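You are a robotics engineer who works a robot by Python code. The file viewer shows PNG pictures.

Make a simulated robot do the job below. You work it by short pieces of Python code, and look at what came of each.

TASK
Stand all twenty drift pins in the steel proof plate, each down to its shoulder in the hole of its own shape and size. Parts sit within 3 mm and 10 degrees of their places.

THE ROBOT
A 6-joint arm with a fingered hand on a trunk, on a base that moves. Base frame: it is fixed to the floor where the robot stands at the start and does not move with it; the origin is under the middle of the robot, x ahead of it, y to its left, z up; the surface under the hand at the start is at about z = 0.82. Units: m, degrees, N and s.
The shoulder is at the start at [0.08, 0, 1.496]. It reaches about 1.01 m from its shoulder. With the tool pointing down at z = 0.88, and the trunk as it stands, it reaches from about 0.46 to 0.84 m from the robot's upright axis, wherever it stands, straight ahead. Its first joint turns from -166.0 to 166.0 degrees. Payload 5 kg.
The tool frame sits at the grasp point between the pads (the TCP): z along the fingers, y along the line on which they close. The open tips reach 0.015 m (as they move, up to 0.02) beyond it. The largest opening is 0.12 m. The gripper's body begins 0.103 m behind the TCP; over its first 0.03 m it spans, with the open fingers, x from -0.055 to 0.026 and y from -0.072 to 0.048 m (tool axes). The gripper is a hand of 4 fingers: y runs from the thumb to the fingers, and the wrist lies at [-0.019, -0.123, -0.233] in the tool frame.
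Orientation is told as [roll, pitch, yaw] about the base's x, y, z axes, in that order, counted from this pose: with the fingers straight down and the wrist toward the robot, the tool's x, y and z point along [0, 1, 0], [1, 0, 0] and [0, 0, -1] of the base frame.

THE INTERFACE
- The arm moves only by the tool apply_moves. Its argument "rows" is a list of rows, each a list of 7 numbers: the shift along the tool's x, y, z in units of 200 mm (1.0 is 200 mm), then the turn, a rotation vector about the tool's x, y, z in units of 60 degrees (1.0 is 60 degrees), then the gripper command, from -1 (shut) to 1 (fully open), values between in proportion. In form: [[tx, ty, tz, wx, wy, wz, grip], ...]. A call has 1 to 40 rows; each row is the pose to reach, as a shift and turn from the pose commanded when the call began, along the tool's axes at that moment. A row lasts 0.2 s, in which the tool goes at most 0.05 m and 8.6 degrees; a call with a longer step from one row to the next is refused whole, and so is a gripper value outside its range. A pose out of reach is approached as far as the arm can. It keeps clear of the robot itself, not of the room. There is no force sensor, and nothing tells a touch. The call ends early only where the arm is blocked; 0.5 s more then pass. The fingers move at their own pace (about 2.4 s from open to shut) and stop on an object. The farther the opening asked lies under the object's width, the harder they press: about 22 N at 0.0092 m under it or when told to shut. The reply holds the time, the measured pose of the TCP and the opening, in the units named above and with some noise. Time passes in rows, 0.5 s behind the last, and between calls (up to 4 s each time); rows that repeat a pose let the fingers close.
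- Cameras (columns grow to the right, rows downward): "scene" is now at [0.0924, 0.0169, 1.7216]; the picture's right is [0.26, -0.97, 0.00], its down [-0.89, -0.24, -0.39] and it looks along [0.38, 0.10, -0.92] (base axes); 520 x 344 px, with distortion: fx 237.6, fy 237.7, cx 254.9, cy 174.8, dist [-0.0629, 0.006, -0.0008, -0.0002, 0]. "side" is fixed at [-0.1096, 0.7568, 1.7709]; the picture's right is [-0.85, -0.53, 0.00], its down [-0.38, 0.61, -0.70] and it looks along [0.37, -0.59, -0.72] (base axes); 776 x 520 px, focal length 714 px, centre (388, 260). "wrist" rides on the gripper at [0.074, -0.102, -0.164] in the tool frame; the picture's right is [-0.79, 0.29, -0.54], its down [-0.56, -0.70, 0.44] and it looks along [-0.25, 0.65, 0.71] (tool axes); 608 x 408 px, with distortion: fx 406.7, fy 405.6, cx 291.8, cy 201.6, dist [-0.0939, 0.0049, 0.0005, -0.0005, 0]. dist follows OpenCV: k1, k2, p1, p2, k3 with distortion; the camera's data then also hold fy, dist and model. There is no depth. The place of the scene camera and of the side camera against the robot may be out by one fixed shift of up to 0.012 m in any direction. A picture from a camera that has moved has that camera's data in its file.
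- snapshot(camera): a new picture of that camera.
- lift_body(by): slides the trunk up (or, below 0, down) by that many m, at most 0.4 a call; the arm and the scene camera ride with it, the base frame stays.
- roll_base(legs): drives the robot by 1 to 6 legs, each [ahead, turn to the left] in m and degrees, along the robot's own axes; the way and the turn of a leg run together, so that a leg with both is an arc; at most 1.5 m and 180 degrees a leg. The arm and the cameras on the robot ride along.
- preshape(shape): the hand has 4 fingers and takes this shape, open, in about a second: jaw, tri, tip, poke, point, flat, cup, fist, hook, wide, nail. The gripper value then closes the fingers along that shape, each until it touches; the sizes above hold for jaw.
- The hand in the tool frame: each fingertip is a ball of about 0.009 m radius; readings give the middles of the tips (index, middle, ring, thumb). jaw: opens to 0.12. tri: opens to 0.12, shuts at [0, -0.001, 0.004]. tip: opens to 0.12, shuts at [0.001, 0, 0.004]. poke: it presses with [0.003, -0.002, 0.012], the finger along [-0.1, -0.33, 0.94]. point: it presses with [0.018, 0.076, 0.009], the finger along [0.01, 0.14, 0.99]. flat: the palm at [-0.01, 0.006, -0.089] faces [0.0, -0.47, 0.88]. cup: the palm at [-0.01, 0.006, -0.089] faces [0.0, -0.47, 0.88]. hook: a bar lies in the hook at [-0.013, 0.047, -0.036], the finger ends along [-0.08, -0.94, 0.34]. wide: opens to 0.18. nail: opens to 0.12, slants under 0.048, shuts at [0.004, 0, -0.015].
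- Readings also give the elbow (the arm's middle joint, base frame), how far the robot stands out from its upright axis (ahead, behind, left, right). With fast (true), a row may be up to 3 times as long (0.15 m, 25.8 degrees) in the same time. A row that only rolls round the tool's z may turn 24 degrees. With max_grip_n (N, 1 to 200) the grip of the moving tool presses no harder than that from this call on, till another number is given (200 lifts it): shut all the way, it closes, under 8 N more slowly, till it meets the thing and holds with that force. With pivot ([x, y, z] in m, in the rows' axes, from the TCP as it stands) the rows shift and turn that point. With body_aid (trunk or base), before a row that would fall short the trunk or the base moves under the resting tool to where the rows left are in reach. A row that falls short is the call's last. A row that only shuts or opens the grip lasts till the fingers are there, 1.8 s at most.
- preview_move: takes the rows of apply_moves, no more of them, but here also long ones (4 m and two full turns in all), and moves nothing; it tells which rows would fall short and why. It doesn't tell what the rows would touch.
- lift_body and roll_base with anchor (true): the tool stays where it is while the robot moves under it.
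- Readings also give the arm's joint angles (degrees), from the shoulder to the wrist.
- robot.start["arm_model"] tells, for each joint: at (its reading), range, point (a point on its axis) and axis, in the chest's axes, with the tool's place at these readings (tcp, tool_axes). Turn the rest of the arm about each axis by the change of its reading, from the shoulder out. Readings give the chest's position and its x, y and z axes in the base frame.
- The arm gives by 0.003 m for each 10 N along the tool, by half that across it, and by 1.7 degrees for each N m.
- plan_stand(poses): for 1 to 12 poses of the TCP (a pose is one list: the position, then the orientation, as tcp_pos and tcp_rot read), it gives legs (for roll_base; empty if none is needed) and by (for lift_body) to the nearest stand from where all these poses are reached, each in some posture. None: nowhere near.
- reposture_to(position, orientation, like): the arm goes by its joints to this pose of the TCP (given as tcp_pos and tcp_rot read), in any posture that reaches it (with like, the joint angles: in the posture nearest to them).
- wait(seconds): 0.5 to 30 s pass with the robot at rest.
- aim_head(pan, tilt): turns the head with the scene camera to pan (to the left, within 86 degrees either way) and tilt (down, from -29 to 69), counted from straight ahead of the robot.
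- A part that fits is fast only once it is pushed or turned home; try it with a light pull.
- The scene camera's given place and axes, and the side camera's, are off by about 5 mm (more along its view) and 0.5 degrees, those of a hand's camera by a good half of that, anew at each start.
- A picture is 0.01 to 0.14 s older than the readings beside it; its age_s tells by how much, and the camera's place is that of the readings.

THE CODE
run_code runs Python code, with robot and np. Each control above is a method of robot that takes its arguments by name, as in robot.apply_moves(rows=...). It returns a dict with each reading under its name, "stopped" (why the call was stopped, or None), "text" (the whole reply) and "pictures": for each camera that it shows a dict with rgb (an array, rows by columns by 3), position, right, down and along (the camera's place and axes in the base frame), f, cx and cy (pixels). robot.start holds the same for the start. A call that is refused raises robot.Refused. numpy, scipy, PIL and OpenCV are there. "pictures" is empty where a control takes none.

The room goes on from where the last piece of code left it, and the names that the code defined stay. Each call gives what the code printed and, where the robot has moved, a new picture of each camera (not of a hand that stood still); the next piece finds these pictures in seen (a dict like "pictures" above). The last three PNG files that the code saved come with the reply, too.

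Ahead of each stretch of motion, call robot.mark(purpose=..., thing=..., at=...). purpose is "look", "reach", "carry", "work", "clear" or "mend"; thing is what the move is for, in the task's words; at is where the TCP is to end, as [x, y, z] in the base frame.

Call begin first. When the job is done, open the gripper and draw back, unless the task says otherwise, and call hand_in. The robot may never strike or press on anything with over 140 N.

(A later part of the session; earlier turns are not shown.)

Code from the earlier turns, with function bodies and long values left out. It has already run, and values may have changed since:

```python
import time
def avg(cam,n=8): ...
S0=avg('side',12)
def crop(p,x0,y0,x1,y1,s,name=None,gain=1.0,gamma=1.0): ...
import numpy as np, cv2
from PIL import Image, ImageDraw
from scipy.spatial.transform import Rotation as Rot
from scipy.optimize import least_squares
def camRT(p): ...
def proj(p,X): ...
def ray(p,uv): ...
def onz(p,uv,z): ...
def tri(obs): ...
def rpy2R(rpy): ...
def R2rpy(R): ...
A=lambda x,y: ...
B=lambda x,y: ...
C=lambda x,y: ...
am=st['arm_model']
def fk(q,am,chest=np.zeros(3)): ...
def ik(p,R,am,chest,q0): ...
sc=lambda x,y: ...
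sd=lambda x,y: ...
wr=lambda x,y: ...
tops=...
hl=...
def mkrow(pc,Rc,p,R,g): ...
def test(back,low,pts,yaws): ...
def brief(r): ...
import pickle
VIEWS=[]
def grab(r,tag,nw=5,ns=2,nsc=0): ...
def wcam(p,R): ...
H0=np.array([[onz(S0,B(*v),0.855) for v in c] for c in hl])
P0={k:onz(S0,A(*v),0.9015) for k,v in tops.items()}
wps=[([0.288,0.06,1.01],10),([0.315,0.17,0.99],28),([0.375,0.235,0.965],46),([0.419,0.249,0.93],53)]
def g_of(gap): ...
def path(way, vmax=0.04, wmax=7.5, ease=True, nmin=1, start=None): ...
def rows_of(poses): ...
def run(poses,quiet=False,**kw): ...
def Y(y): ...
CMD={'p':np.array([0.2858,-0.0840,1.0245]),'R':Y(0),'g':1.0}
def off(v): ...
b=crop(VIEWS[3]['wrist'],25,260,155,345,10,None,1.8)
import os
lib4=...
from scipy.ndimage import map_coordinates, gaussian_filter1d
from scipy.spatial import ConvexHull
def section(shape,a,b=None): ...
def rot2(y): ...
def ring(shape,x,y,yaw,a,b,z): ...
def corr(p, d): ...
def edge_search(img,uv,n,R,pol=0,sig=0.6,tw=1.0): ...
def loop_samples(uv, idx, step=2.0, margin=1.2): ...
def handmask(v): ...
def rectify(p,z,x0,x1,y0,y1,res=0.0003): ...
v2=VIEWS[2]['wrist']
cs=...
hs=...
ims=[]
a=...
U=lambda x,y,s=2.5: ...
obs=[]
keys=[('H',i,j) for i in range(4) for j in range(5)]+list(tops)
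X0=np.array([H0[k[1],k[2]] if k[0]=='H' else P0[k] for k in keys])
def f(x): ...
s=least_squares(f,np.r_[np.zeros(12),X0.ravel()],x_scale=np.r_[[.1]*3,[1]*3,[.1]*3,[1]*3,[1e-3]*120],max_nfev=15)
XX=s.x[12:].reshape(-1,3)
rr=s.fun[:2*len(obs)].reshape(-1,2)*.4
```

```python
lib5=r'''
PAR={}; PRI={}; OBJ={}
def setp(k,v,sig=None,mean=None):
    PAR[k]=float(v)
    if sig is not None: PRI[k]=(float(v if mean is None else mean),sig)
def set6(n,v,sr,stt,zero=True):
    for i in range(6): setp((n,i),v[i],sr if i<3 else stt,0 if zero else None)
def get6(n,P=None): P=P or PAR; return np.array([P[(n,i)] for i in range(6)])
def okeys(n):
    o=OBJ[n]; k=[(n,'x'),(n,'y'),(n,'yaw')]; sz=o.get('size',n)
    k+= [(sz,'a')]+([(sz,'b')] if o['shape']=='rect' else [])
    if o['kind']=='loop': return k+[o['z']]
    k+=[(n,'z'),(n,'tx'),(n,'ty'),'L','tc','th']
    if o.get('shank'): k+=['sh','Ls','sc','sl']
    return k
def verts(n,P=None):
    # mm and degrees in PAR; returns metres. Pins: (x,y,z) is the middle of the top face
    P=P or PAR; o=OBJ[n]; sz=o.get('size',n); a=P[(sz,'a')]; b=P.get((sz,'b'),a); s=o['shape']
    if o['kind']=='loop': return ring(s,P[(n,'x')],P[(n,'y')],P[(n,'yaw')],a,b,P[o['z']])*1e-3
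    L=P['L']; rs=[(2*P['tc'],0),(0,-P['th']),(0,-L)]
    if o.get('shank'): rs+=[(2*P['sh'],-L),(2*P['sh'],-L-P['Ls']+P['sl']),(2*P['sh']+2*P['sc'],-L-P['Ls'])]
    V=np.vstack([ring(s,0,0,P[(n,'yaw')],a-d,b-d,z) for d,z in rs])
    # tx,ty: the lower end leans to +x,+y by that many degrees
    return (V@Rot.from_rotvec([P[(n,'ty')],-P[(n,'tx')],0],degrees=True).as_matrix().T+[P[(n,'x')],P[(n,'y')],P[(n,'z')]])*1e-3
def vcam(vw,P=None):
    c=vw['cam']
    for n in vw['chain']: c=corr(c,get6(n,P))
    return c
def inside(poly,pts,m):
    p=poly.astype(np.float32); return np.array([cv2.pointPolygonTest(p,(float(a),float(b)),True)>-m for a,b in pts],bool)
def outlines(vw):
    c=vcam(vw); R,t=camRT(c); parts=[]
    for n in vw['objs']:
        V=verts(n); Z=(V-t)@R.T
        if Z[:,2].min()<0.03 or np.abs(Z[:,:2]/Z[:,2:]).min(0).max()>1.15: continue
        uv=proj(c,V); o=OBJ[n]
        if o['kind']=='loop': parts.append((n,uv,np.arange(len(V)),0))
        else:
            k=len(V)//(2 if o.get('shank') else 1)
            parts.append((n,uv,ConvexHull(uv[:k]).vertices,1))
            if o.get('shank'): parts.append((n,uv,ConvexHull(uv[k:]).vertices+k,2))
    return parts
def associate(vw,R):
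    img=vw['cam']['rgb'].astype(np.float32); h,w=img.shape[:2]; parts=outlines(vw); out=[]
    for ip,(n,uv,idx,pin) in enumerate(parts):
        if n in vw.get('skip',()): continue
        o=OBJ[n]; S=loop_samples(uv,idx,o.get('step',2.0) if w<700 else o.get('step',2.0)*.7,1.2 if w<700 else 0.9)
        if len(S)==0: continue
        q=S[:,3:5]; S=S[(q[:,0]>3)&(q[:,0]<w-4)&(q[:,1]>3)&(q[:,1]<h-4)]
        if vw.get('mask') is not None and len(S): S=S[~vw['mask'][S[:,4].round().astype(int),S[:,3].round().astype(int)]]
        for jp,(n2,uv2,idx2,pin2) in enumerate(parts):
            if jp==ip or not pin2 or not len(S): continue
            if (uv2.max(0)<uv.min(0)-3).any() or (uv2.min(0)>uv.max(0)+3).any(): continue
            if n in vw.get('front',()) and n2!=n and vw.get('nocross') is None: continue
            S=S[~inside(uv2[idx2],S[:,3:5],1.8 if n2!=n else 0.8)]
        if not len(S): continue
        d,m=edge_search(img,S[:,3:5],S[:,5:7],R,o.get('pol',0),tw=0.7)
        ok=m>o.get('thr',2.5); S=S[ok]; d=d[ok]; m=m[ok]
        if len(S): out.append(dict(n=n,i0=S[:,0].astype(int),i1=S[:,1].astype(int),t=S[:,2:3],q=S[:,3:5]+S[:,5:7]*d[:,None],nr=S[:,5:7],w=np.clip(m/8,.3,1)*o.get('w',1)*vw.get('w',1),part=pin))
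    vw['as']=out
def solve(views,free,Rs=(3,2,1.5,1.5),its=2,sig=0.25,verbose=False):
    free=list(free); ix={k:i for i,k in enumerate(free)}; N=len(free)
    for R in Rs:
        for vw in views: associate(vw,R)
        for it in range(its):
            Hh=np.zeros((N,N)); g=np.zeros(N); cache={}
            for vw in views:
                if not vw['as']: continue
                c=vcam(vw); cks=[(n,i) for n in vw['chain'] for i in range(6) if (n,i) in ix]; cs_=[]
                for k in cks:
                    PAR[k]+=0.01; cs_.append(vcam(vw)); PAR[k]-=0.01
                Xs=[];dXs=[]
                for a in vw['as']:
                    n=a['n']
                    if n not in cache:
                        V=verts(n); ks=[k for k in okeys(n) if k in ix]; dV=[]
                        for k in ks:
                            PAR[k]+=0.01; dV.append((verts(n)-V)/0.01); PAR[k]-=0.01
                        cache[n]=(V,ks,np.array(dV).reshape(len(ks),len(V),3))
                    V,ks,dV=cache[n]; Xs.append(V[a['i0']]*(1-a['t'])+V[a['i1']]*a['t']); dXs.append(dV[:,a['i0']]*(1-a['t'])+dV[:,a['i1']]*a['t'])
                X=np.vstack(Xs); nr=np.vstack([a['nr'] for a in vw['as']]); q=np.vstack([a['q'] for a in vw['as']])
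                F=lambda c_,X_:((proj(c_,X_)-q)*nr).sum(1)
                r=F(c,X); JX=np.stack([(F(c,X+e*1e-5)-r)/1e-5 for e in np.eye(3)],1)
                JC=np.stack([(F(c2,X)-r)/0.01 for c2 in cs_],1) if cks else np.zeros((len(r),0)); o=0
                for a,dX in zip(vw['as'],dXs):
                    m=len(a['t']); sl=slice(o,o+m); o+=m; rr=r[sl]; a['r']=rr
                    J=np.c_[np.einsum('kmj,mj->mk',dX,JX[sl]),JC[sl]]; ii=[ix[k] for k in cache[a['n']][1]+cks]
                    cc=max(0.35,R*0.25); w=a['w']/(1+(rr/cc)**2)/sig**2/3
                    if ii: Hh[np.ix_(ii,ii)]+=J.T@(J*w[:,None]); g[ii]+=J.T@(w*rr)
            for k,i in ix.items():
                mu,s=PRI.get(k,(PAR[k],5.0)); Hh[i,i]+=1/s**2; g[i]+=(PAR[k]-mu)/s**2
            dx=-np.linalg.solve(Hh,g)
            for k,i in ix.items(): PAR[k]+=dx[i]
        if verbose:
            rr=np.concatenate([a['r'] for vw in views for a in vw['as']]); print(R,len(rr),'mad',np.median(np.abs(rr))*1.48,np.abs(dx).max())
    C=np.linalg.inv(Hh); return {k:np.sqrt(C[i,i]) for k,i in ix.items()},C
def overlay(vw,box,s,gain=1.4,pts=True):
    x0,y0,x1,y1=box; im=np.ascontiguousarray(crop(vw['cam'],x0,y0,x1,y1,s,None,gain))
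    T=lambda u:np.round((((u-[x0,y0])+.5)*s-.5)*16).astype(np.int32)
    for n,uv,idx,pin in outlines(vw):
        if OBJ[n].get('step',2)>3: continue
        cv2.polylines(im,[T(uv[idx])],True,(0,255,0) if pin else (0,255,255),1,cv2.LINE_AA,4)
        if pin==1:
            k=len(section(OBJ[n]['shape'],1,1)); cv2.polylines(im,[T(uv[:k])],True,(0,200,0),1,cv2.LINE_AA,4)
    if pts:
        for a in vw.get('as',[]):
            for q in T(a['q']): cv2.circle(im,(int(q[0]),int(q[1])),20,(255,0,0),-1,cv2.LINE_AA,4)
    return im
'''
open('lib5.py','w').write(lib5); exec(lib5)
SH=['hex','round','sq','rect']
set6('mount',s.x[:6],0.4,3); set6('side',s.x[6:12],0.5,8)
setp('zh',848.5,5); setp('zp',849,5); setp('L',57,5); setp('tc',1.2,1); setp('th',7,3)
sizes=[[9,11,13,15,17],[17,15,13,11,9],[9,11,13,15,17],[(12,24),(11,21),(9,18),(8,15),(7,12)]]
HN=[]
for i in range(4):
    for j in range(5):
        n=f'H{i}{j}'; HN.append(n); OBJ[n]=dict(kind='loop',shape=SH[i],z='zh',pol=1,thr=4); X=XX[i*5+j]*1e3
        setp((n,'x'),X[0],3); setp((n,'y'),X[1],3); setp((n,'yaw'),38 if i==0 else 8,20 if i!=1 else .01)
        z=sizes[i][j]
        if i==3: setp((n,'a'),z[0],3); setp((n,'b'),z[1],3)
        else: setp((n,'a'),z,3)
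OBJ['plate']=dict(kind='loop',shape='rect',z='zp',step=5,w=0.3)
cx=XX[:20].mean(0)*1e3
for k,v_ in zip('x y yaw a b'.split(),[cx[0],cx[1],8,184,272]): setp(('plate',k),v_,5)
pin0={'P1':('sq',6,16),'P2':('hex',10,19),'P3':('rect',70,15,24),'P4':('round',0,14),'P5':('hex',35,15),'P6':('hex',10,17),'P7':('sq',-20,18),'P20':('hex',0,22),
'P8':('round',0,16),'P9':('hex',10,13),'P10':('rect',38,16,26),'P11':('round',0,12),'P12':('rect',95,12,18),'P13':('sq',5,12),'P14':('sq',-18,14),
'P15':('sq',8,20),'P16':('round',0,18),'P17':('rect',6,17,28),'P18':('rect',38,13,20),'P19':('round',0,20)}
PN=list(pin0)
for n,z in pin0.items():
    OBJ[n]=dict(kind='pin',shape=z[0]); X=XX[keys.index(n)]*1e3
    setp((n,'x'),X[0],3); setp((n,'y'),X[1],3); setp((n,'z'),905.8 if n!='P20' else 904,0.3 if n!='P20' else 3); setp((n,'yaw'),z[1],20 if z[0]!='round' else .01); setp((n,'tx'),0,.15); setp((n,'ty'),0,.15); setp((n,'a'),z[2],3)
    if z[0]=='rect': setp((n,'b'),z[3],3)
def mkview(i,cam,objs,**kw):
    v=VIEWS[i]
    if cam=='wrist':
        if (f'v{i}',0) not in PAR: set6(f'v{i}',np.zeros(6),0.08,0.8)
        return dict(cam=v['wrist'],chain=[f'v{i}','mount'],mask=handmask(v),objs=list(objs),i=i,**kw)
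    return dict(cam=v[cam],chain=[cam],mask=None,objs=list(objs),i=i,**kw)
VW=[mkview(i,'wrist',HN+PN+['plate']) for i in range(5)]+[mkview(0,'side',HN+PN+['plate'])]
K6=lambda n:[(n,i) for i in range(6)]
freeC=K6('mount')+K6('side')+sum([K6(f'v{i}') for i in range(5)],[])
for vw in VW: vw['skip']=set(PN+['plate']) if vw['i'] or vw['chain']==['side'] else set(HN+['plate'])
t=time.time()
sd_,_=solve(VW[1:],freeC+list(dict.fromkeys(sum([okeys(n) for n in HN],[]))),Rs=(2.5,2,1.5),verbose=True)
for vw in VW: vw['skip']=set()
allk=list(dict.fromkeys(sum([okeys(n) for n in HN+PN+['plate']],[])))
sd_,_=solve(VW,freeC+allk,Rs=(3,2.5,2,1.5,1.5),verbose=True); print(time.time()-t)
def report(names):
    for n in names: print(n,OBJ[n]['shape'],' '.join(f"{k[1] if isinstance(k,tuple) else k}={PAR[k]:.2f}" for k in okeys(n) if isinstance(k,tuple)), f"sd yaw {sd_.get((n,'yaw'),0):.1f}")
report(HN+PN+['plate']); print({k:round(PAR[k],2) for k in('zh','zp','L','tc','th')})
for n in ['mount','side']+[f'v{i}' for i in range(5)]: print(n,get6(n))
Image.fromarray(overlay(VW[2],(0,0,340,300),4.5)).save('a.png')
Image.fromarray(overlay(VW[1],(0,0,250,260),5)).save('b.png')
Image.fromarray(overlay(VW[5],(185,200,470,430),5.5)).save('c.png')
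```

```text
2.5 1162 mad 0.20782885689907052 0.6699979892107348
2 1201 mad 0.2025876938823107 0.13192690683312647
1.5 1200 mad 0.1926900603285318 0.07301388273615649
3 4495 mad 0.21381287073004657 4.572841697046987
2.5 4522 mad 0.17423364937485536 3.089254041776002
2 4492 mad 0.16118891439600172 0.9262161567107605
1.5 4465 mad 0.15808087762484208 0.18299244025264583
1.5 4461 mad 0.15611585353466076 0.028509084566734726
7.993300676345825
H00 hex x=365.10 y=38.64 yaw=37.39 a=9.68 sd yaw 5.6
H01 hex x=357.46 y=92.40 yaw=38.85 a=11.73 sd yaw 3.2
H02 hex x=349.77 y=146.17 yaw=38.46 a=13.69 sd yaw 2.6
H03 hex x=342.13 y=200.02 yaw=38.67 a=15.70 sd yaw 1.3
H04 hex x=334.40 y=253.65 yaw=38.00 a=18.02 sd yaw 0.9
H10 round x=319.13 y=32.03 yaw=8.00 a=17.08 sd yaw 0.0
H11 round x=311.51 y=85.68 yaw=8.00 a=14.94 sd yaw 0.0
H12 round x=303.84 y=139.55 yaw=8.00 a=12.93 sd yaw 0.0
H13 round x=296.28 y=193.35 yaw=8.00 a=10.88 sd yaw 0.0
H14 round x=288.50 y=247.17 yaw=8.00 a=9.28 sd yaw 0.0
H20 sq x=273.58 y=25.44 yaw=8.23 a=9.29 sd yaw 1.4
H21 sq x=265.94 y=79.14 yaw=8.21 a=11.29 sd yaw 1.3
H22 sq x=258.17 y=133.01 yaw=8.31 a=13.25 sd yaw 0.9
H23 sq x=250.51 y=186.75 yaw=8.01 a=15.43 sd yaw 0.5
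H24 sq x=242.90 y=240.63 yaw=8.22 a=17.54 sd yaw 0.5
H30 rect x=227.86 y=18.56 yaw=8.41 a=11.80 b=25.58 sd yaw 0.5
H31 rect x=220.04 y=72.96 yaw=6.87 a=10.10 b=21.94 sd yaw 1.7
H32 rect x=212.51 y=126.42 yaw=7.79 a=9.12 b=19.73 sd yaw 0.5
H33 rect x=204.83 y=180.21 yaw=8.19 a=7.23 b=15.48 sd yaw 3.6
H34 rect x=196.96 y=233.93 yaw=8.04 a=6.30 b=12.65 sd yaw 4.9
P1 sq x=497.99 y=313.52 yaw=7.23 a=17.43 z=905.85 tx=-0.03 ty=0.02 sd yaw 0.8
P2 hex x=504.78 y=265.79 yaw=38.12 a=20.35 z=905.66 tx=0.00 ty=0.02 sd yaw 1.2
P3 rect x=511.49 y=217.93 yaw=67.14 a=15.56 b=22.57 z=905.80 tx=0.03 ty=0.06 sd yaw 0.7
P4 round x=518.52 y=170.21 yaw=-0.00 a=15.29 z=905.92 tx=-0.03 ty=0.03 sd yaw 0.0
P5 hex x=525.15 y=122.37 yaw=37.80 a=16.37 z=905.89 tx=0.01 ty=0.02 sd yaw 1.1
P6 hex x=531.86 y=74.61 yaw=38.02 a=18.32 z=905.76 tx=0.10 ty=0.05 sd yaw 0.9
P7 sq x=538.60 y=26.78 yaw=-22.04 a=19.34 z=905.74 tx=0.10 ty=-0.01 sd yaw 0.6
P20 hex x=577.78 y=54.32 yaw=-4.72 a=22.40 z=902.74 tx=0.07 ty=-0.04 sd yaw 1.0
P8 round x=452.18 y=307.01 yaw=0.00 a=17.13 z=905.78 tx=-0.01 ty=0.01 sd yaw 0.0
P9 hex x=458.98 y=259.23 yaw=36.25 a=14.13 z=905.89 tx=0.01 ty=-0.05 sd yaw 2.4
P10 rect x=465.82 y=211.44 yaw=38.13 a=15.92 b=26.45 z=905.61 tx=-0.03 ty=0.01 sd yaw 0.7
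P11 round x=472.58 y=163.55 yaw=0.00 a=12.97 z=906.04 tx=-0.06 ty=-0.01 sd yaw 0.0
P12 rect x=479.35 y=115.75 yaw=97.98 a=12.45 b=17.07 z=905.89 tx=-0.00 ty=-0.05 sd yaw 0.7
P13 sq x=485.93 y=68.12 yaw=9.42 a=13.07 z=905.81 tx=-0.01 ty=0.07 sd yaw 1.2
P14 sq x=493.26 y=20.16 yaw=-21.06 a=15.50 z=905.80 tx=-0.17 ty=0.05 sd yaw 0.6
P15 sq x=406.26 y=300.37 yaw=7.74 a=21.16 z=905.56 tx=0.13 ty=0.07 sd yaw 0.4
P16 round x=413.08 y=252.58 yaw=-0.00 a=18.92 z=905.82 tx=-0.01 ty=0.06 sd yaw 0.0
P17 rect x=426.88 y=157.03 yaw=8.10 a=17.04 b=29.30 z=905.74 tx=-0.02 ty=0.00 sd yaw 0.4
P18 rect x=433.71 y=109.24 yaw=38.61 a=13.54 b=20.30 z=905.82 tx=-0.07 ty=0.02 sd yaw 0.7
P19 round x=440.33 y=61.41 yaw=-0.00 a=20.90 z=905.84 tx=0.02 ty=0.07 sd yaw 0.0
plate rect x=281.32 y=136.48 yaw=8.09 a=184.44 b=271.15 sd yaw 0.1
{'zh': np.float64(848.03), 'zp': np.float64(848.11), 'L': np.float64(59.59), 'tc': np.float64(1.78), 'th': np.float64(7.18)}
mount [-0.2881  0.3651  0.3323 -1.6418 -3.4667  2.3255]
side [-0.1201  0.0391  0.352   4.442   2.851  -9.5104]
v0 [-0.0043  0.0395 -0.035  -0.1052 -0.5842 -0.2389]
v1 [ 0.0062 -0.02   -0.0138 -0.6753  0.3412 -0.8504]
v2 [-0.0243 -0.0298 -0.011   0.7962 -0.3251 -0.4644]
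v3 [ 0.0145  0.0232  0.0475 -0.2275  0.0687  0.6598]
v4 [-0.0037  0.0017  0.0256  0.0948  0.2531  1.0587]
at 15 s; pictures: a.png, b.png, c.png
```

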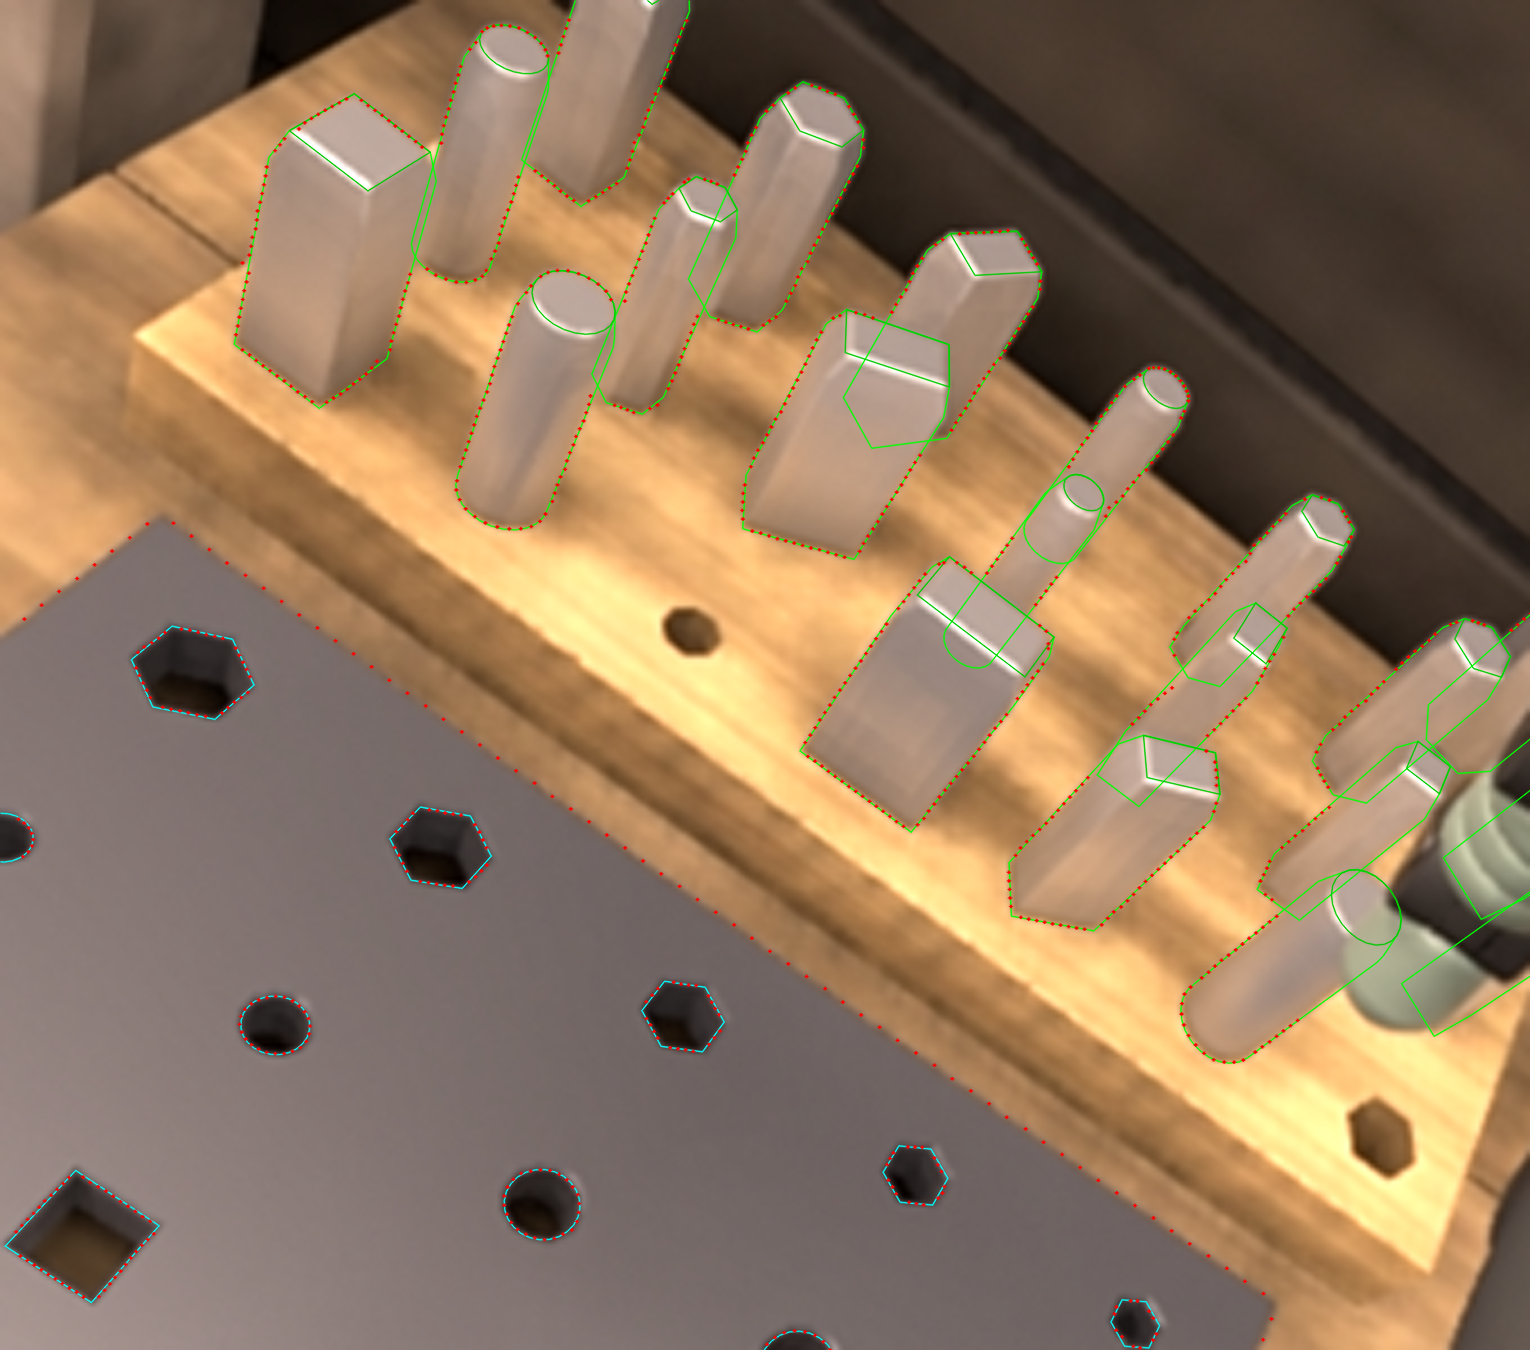

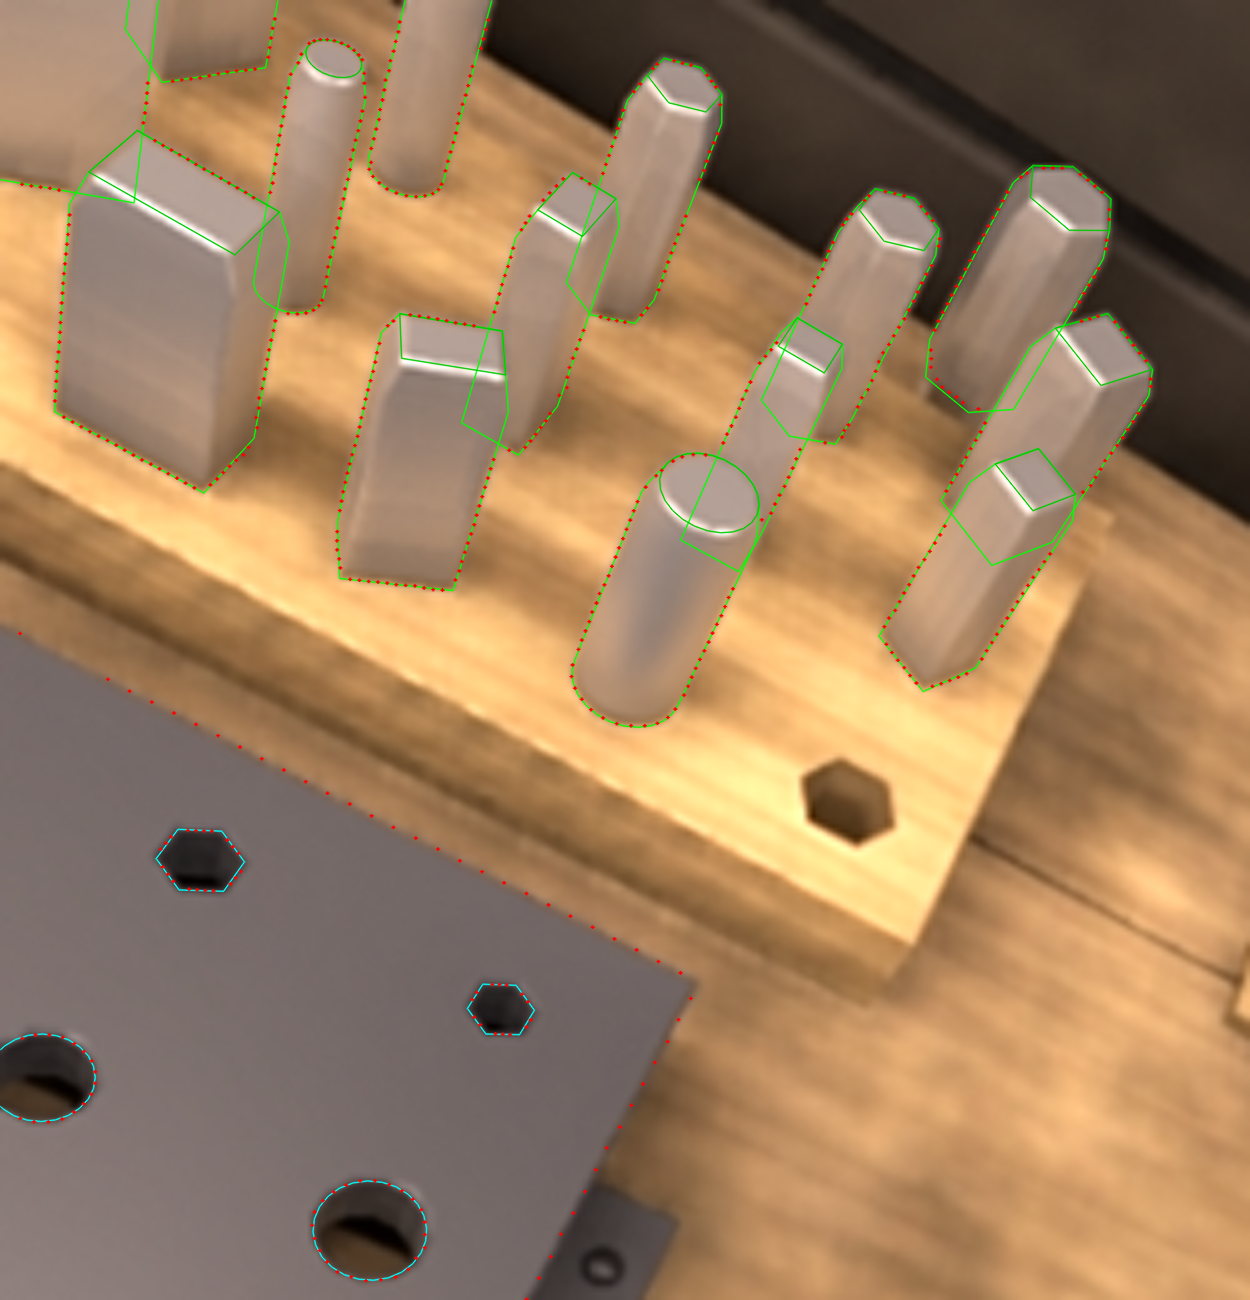

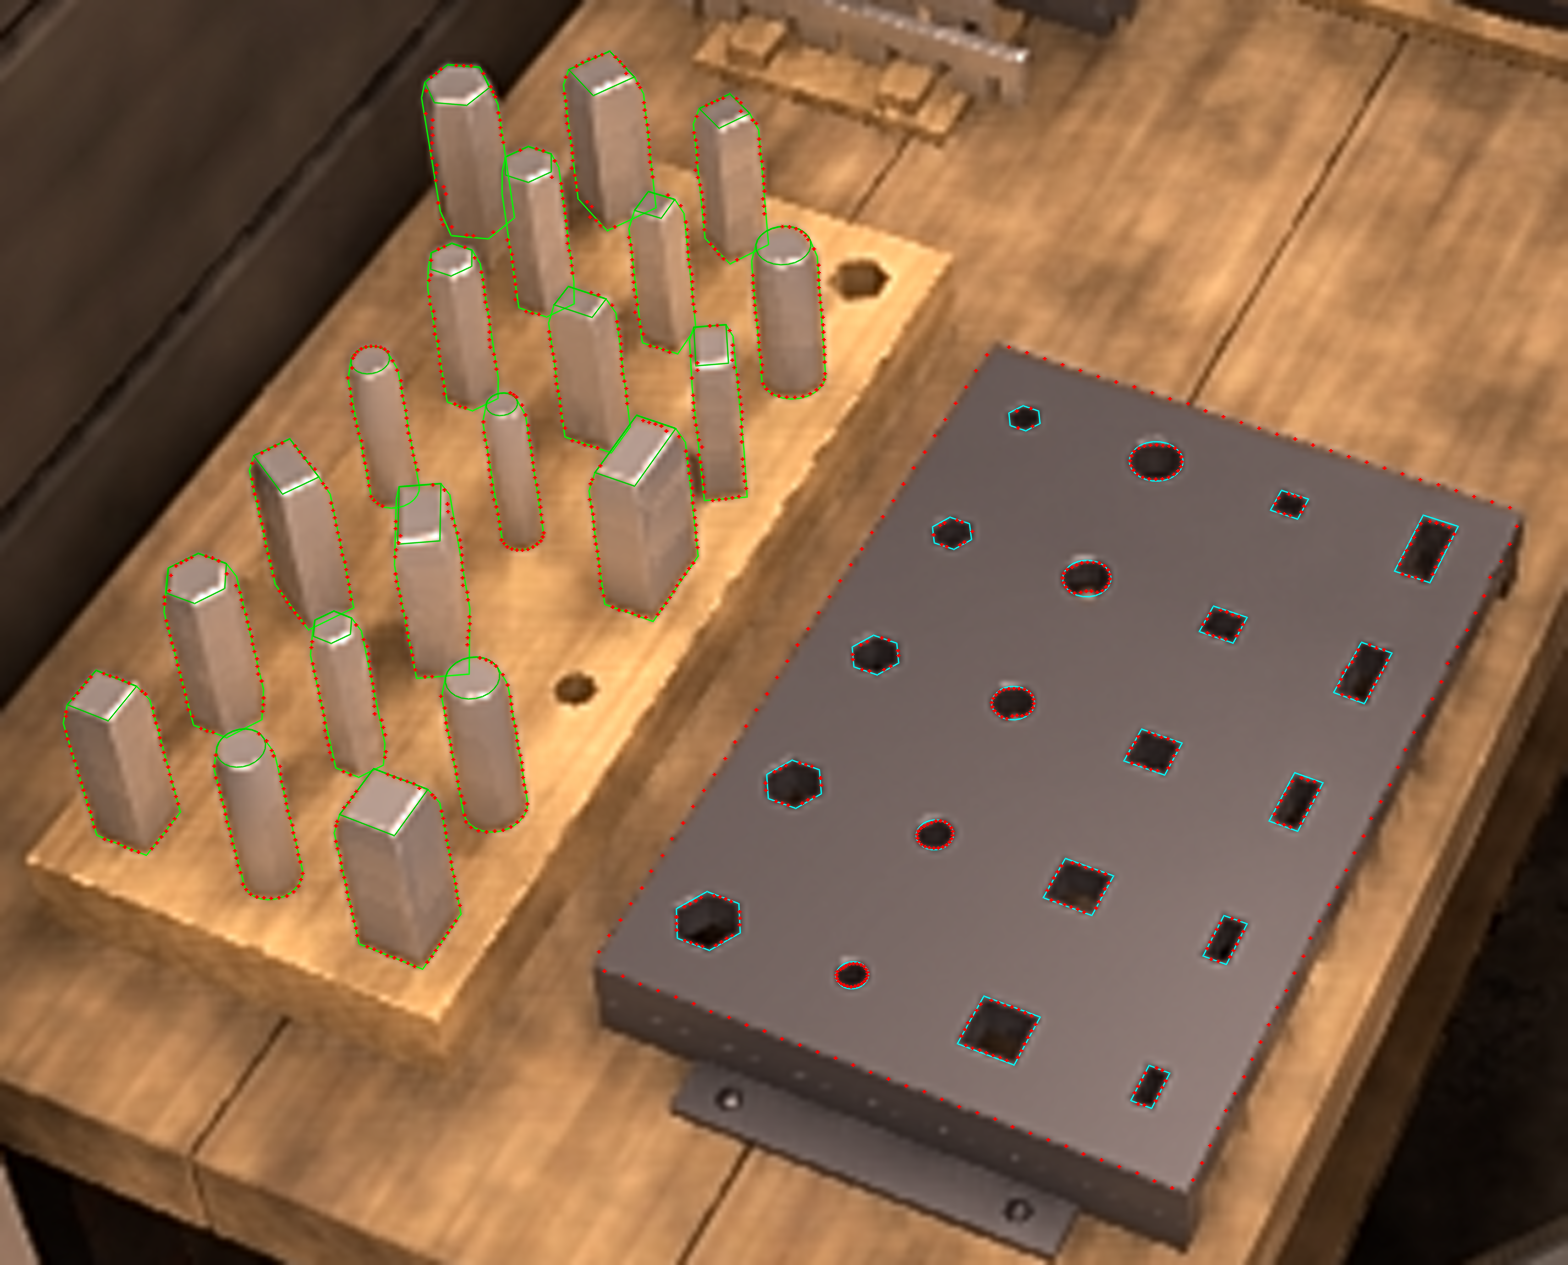

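```python
MT=np.array([0.0735,-0.102,-0.164])
MRs=[camRT(v['wrist'])[0]@rpy2R(v['read']['tcp_rot']) for v in VIEWS]; MR=Rot.from_matrix(np.array(MRs)).mean().as_matrix(); print(MR)
def toolpose(i):
    R,t=camRT(corr(VIEWS[i]['wrist'],get6(f'v{i}'))); Rt=R.T@MR; return t-Rt@MT,Rt
for i in range(5):
    p,R=toolpose(i); rd=VIEWS[i]['read']; pf,Rf,_=fk(rd['joint angles'],am,np.zeros(3)); Cx=np.array(rd['chest axes']).T
    print(i,p,R2rpy(R).round(2),'read',rd['tcp_pos'],'fk',Cx@pf+rd['chest position'], wps[i-2] if i>1 else '')
ims=[]
for v in VIEWS[1:]:
    c=corr(wcam(np.zeros(3),np.eye(3)),get6('mount')); im=np.ascontiguousarray(crop(v['wrist'],210,170,370,408,3,None,1.4))
    for k in (0,3):
        X=np.array(v['read']['fingertips'][k]); d=X-c['position']; d/=np.linalg.norm(d); e1=np.cross(d,[1,0,0]); e1/=np.linalg.norm(e1); e2=np.cross(d,e1)
        t=np.linspace(0,2*np.pi,40); u=proj(c,X+0.009*(np.outer(np.cos(t),e1)+np.outer(np.sin(t),e2)))
        cv2.polylines(im,[np.round(((u-[210,170]+.5)*3-.5)*16).astype(np.int32)],True,(255,0,0),1,cv2.LINE_AA,4)
    ims.append(im)
Image.fromarray(np.vstack([np.hstack(ims[:2]),np.hstack(ims[2:])])).save('a.png')
```

```text
[[-0.789   0.2896 -0.5419]
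 [-0.5609 -0.6995  0.4428]
 [-0.2508  0.6533  0.7144]]
0 [ 0.5105 -0.0841  1.0235] [ 0.01 -0.02 -0.02] read [0.5095, -0.0844, 1.023] fk [ 0.5093 -0.0844  1.0243] 
1 [ 0.2862 -0.0851  1.0236] [-0.02  0.04  0.02] read [0.286, -0.0837, 1.0246] fk [ 0.2868 -0.0839  1.0225] 
2 [0.2861 0.0588 1.0074] [-0.19  0.07  9.93] read [0.2864, 0.0601, 1.0073] fk [0.2872 0.0603 1.0062] ([0.288, 0.06, 1.01], 10)
3 [0.314  0.1713 0.9893] [ 0.07 -0.02 28.11] read [0.3137, 0.1728, 0.9895] fk [0.3148 0.1729 0.9889] ([0.315, 0.17, 0.99], 28)
4 [0.3754 0.2365 0.9643] [ 0.13 -0.17 46.08] read [0.3751, 0.2366, 0.965] fk [0.3751 0.237  0.963 ] ([0.375, 0.235, 0.965], 46)
at 15 s; pictures: a.png
```

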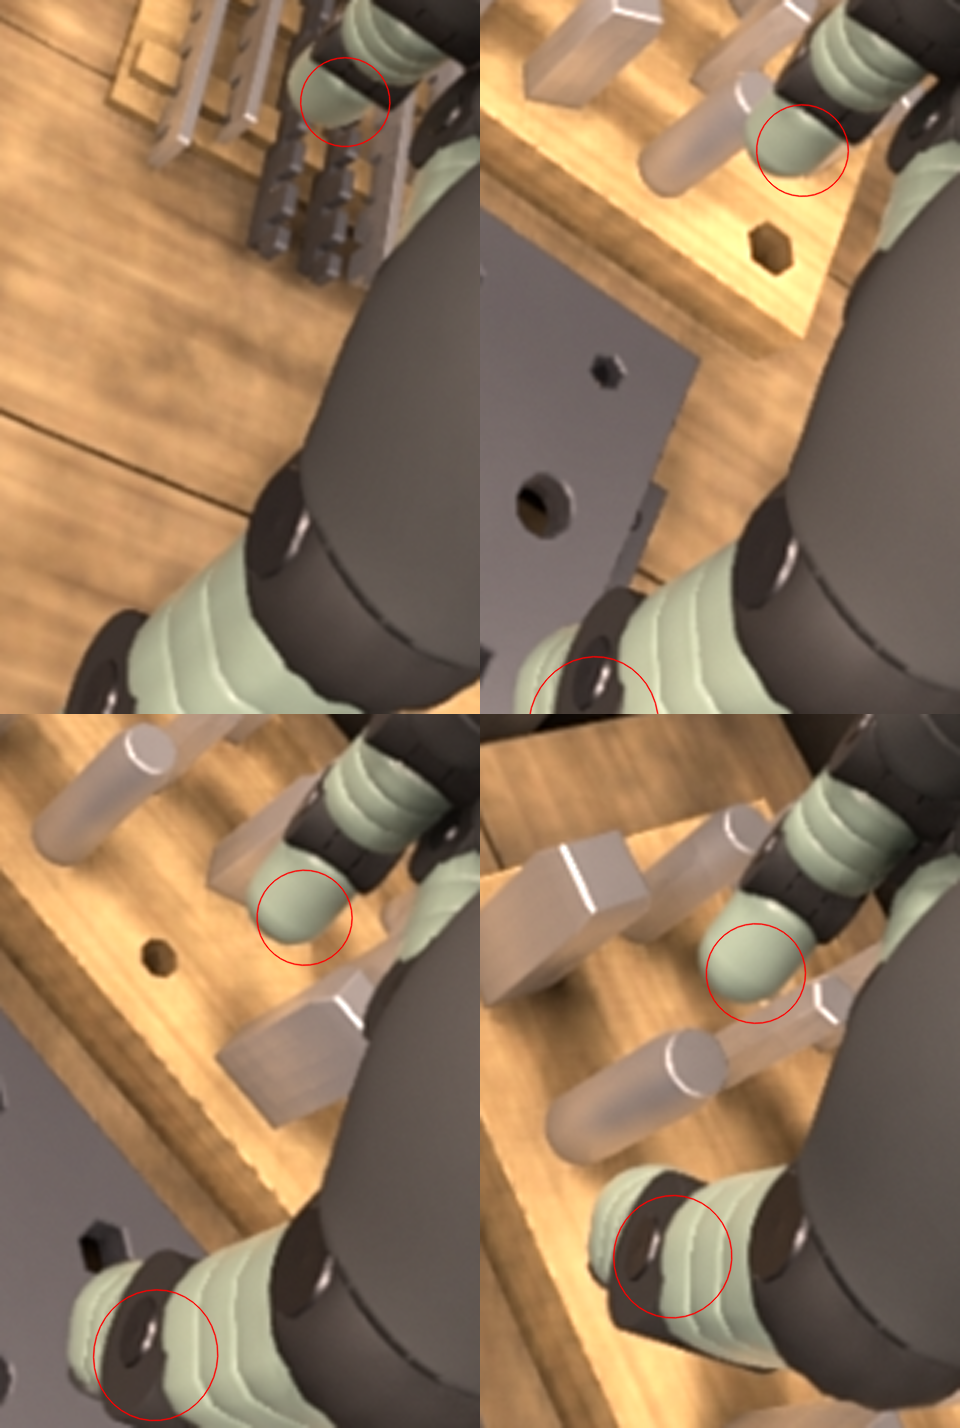

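```python
def ballcirc(c,X,r=0.009):
    d=X-c['position']; d/=np.linalg.norm(d); e1=np.cross(d,[1,0,0]); e1/=np.linalg.norm(e1); e2=np.cross(d,e1)
    t=np.linspace(0,2*np.pi,40); return proj(c,X+r*(np.outer(np.cos(t),e1)+np.outer(np.sin(t),e2)))
def drawp(im,u,box,s,col):
    cv2.polylines(im,[np.round(((u-box[:2]+.5)*s-.5)*16).astype(np.int32)],True,col,1,cv2.LINE_AA,4)
ims=[]
for i in range(1,5):
    v=VIEWS[i]; c=corr(v['side'],get6('side')); p,R=toolpose(i); row=[]
    for k in (0,3):
        X=p+R@v['read']['fingertips'][k]; u=proj(c,X).astype(int); box=np.array([u[0]-18,u[1]-26,u[0]+18,u[1]+14])
        im=np.ascontiguousarray(crop(v['side'],*box,10,None,1.5)); drawp(im,ballcirc(c,X),box,10,(255,0,0))
        drawp(im,ballcirc(c,X+R@np.array([0.0027,0.0035,0.001])),box,10,(0,255,255)); row.append(im)
    ims.append(np.vstack(row))
Image.fromarray(np.hstack(ims)).save('a.png')
print([round(sd_[k],2) for k in K6('mount')])
```

```text
[np.float64(0.09), np.float64(0.08), np.float64(0.09), np.float64(0.64), np.float64(0.65), np.float64(0.64)]
at 15 s; pictures: a.png
```

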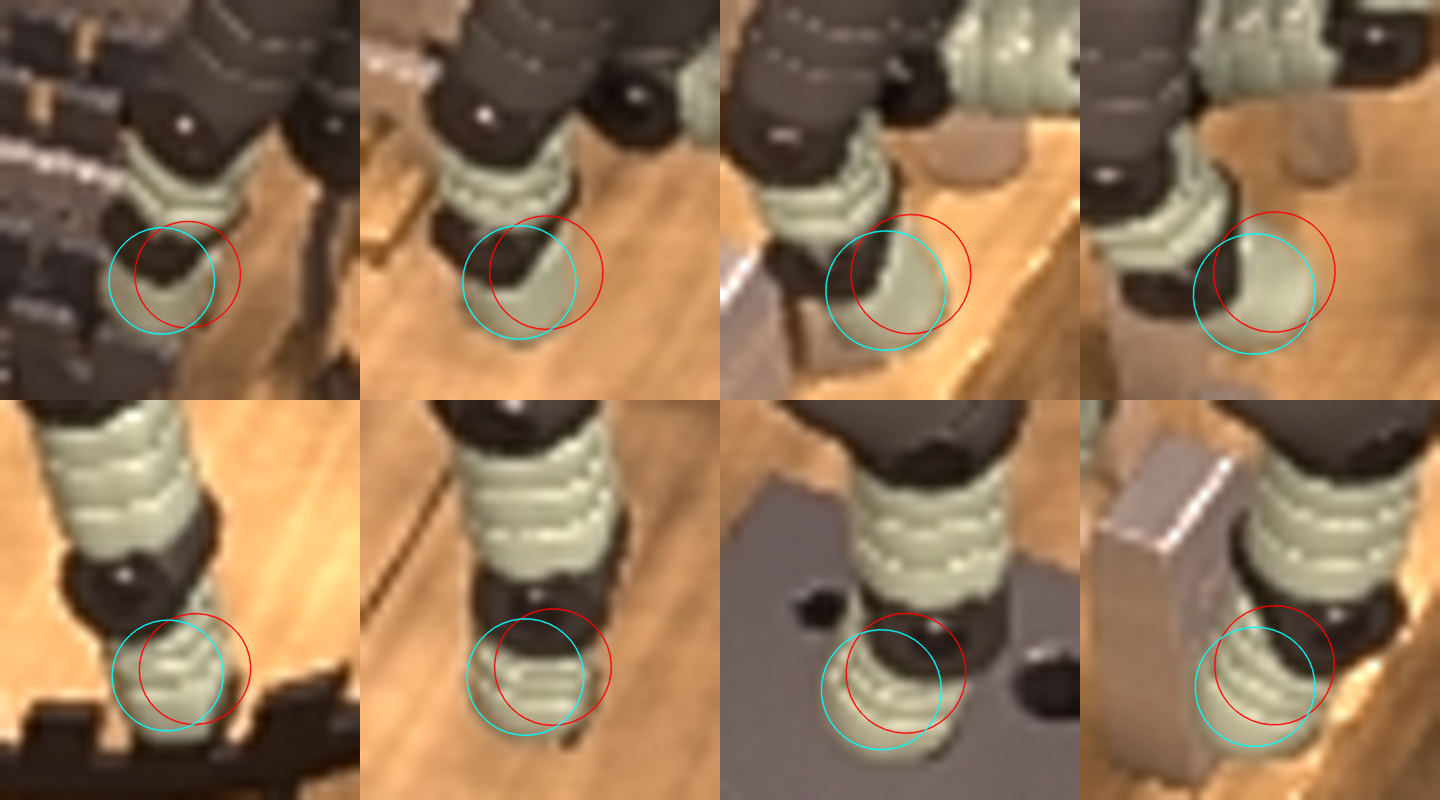

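```python
for n in HN+PN+['plate']:
    for k in 'xyz':
        if (n,k) in PRI: PRI[(n,k)]=(PAR[(n,k)],60)
    for k in 'ab':
        if (n,k) in PRI: PRI[(n,k)]=(PAR[(n,k)],3)
    PRI[(n,'yaw')]=(PAR[(n,'yaw')],PRI[(n,'yaw')][1])
for k in('zh','zp'): PRI[k]=(PAR[k],60)
for i in range(5):
    for j in range(3): PRI[(f'v{i}',j)]=(0,0.04)
sd_,_=solve(VW,freeC+allk,Rs=(1.5,1.5,1.5),verbose=True)
for n in ['mount','side']+[f'v{i}' for i in range(5)]: print(n,get6(n))
print([round(sd_[k],2) for k in K6('mount')], 'tool axes',MR.T@get6('mount')[3:],{k:round(PAR[k],2) for k in('zh','zp','L','tc','th')})
def tipcheck(idx,name='a.png'):
    ims=[]
    for i in idx:
        v=VIEWS[i]; p,R=toolpose(i); row=[]
        for c,s_,w in ((corr(v['side'],get6('side')),10,18),(corr(corr(v['wrist'],get6(f'v{i}')),get6('mount')),5,36)):
          for k in (0,3):
            X=p+R@v['read']['fingertips'][k]; u=proj(c,X).astype(int); u[1]=min(u[1],c['rgb'].shape[0]-w); box=np.array([u[0]-w,u[1]-w,u[0]+w,u[1]+w])
            im=np.ascontiguousarray(crop(c,*box,s_,None,1.5)); drawp(im,ballcirc(c,X),box,s_,(255,0,0)); row.append(im)
        ims.append(np.hstack(row))
    Image.fromarray(np.vstack(ims)).save(name)
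tipcheck([2,3,4])
```

```text
1.5 4461 mad 0.1570682789163503 0.1409425976053683
1.5 4466 mad 0.15691823386900478 0.011820667996691096
1.5 4466 mad 0.15741721091684197 0.0011291377187159243
mount [-0.1393  0.2489  0.1767 -0.1921 -0.9303  1.0978]
side [-0.1532 -0.1501  0.1696  3.8276  1.4674 -5.319 ]
v0 [ 0.006   0.0096 -0.0062  0.3188  0.0447 -0.2019]
v1 [-0.0016 -0.0101 -0.0086 -0.4244  0.0485 -0.6018]
v2 [-0.0117 -0.0243 -0.0147  1.1001 -0.7322 -0.0703]
v3 [ 0.003   0.0156  0.0261 -0.3643  0.114   0.6474]
v4 [ 0.0029  0.0117  0.0051 -0.644   0.4594  0.3039]
[np.float64(0.11), np.float64(0.09), np.float64(0.12), np.float64(1.86), np.float64(1.69), np.float64(2.2)] tool axes [0.398  1.3123 0.4764] {'zh': np.float64(849.56), 'zp': np.float64(849.61), 'L': np.float64(59.39), 'tc': np.float64(1.78), 'th': np.float64(7.16)}
at 15 s; pictures: a.png
```

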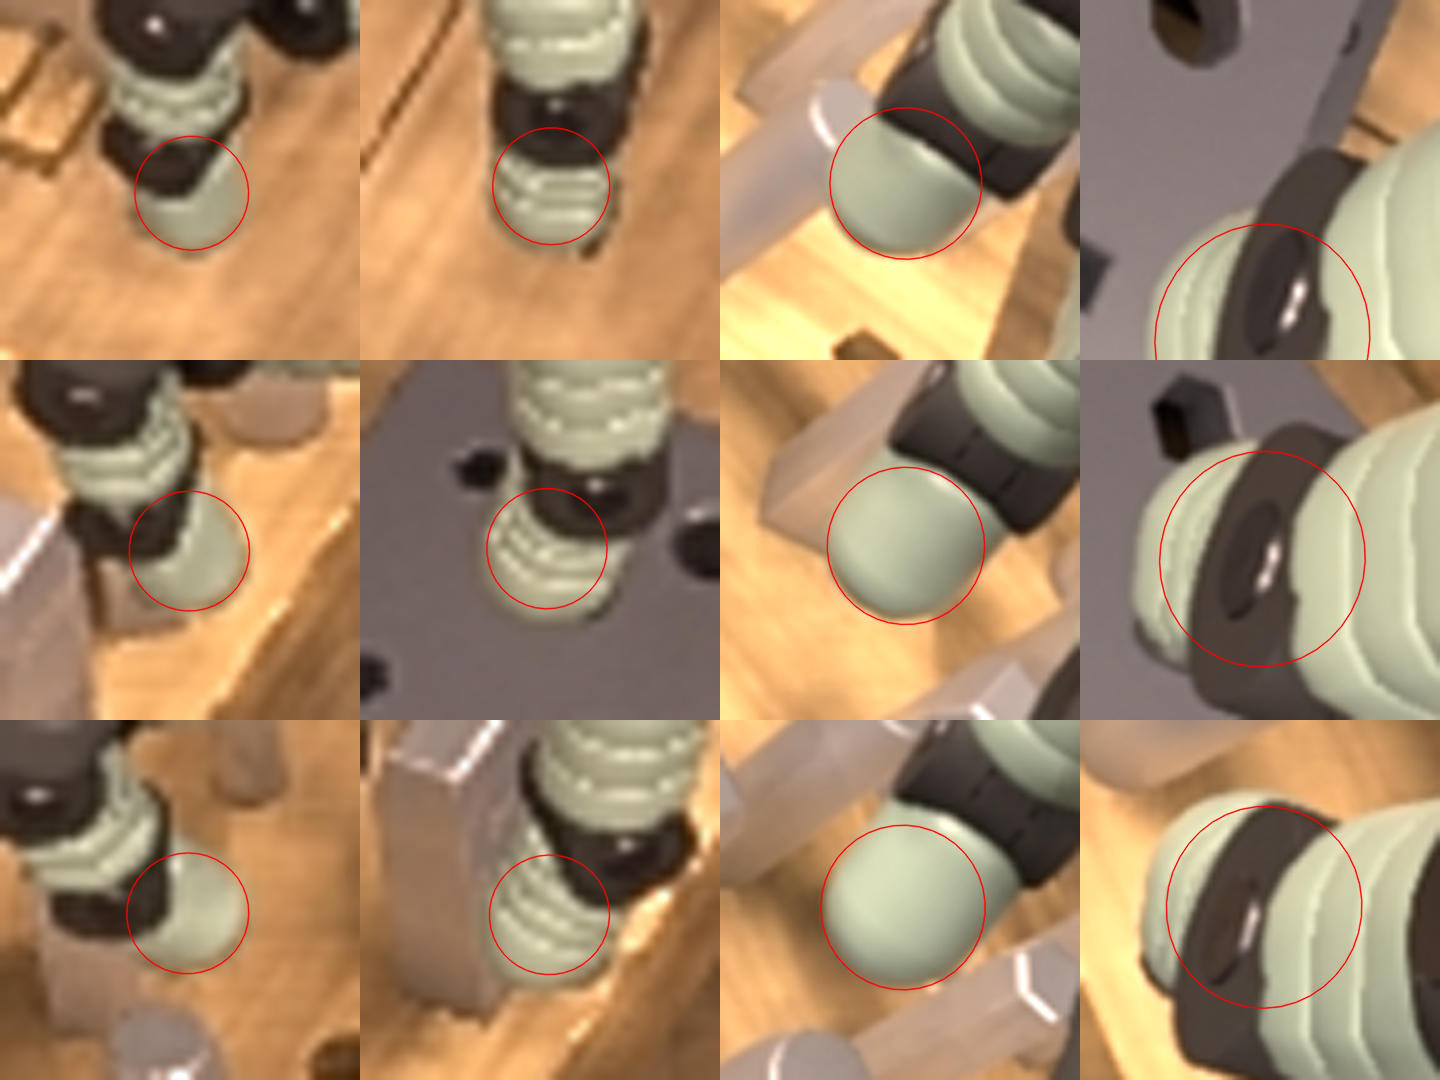

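```python
for j in range(3,6): PRI[('mount',j)]=(PAR[('mount',j)],0.15)
ASSIGN=dict(P9='H00',P5='H01',P6='H02',P2='H03',P20='H04',P19='H10',P16='H11',P8='H12',P4='H13',P11='H14',P13='H20',P14='H21',P1='H22',P7='H23',P15='H24',P17='H30',P10='H31',P3='H32',P18='H33',P12='H34')
STATIC=list(HN+PN+['plate'])
def xyz(n): return np.array([PAR[(n,'x')],PAR[(n,'y')],PAR[(n,'z')] if (n,'z') in PAR else PAR['zp']])*1e-3
def localize(i,skip=(),extra=(),Rs=(4,3,2,1.5,1.5)):
    vw=mkview(i,'wrist',STATIC+list(extra),skip=set(skip)|set(extra))
    for j in range(3): PRI[(f'v{i}',j)]=(0,0.04)
    sd,_=solve([vw],K6(f'v{i}'),Rs=Rs)
    rr=np.concatenate([a['r'] for a in vw['as']]); p,R=toolpose(i); VIEWS[i]['tool']=(p,R); VIEWS[i]['vw']=vw
    cm=VIEWS[i].get('cmd')
    print(f'view {i}: n={len(rr)} mad={np.median(np.abs(rr))*1.48:.2f} corr',get6(f'v{i}').round(2),'sd',np.round([sd[k] for k in K6(f"v{i}")[3:]],2),'tool',(p*1e3).round(1),R2rpy(R).round(2),'err',((p-cm['p'])*1e3).round(1) if cm else '')
    return vw
def look(r,tag,nw=4,ns=2):
    v=grab(r,tag,nw,ns); v['cmd']=dict(CMD); v['static']=list(STATIC); return len(VIEWS)-1
for i in range(5):
    p,R=toolpose(i); print(i,p*1e3,R2rpy(R).round(2))
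report(['P16','H11'])
DEPTH=0.013
pin='P16'; yaw=53
G=xyz(pin)+[0,0,-DEPTH+0.0045]
bias=toolpose(4)[0]-CMD['p']; print(bias)
g=g_of(0.040)
robot.mark(purpose='reach',thing='round drift pin, second largest',at=G.tolist())
ps=path([(G-bias+[-0.004,-0.002,0.04],Y(yaw),CMD['g']),(G-bias+[0,0,0.022],Y(yaw),CMD['g']),(G-bias,Y(yaw),CMD['g'])],vmax=0.02)
r=run(ps)
i=look(r,'P16 open'); vw=localize(i)
p,R=VIEWS[i]['tool']; print('pin in tool',R.T@(xyz(pin)-p)*1e3)
Image.fromarray(overlay(vw,(100,150,400,408),4)).save('a.png')
```

```text
0 [ 510.2628  -84.9544 1023.4761] [-0.03 -0.02 -0.02]
1 [ 286.6829  -85.1225 1023.7285] [-0.01  0.04  0.03]
2 [ 286.7444   58.8169 1007.4599] [-0.19  0.09  9.93]
3 [313.9645 171.3288 989.2543] [ 0.08 -0.04 28.1 ]
4 [374.268  236.3    964.3245] [ 0.15 -0.16 46.07]
P16 round x=411.68 y=248.39 yaw=-0.00 a=18.86 z=907.17 tx=-0.01 ty=0.05 sd yaw 0.0
H11 round x=309.75 y=82.45 yaw=8.00 a=14.89 sd yaw 0.0
[-0.0007  0.0013 -0.0007]
t 16.4 cmd [0.4124 0.2471 0.8993] [ 0.  0. 53.] meas [0.4113, 0.2475, 0.8964] [0.1, -0.1, 53.1] gap 0.0428 [-0.0001, 0.0299, 0.0053] [0.0002, -0.0311, 0.0036] chest z 1.4168
view 5: n=242 mad=0.36 corr [ 0.01  0.   -0.02 -0.34  0.37 -0.15] sd [0.15 0.15 0.12] tool [411.1 246.7 896.2] [ 0.01 -0.   53.08] err [-1.3 -0.4 -3.2]
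pin in tool [  0.5299   1.7035 -11.0071]
at 16 s; pictures: scene, wrist, side, a.png
```

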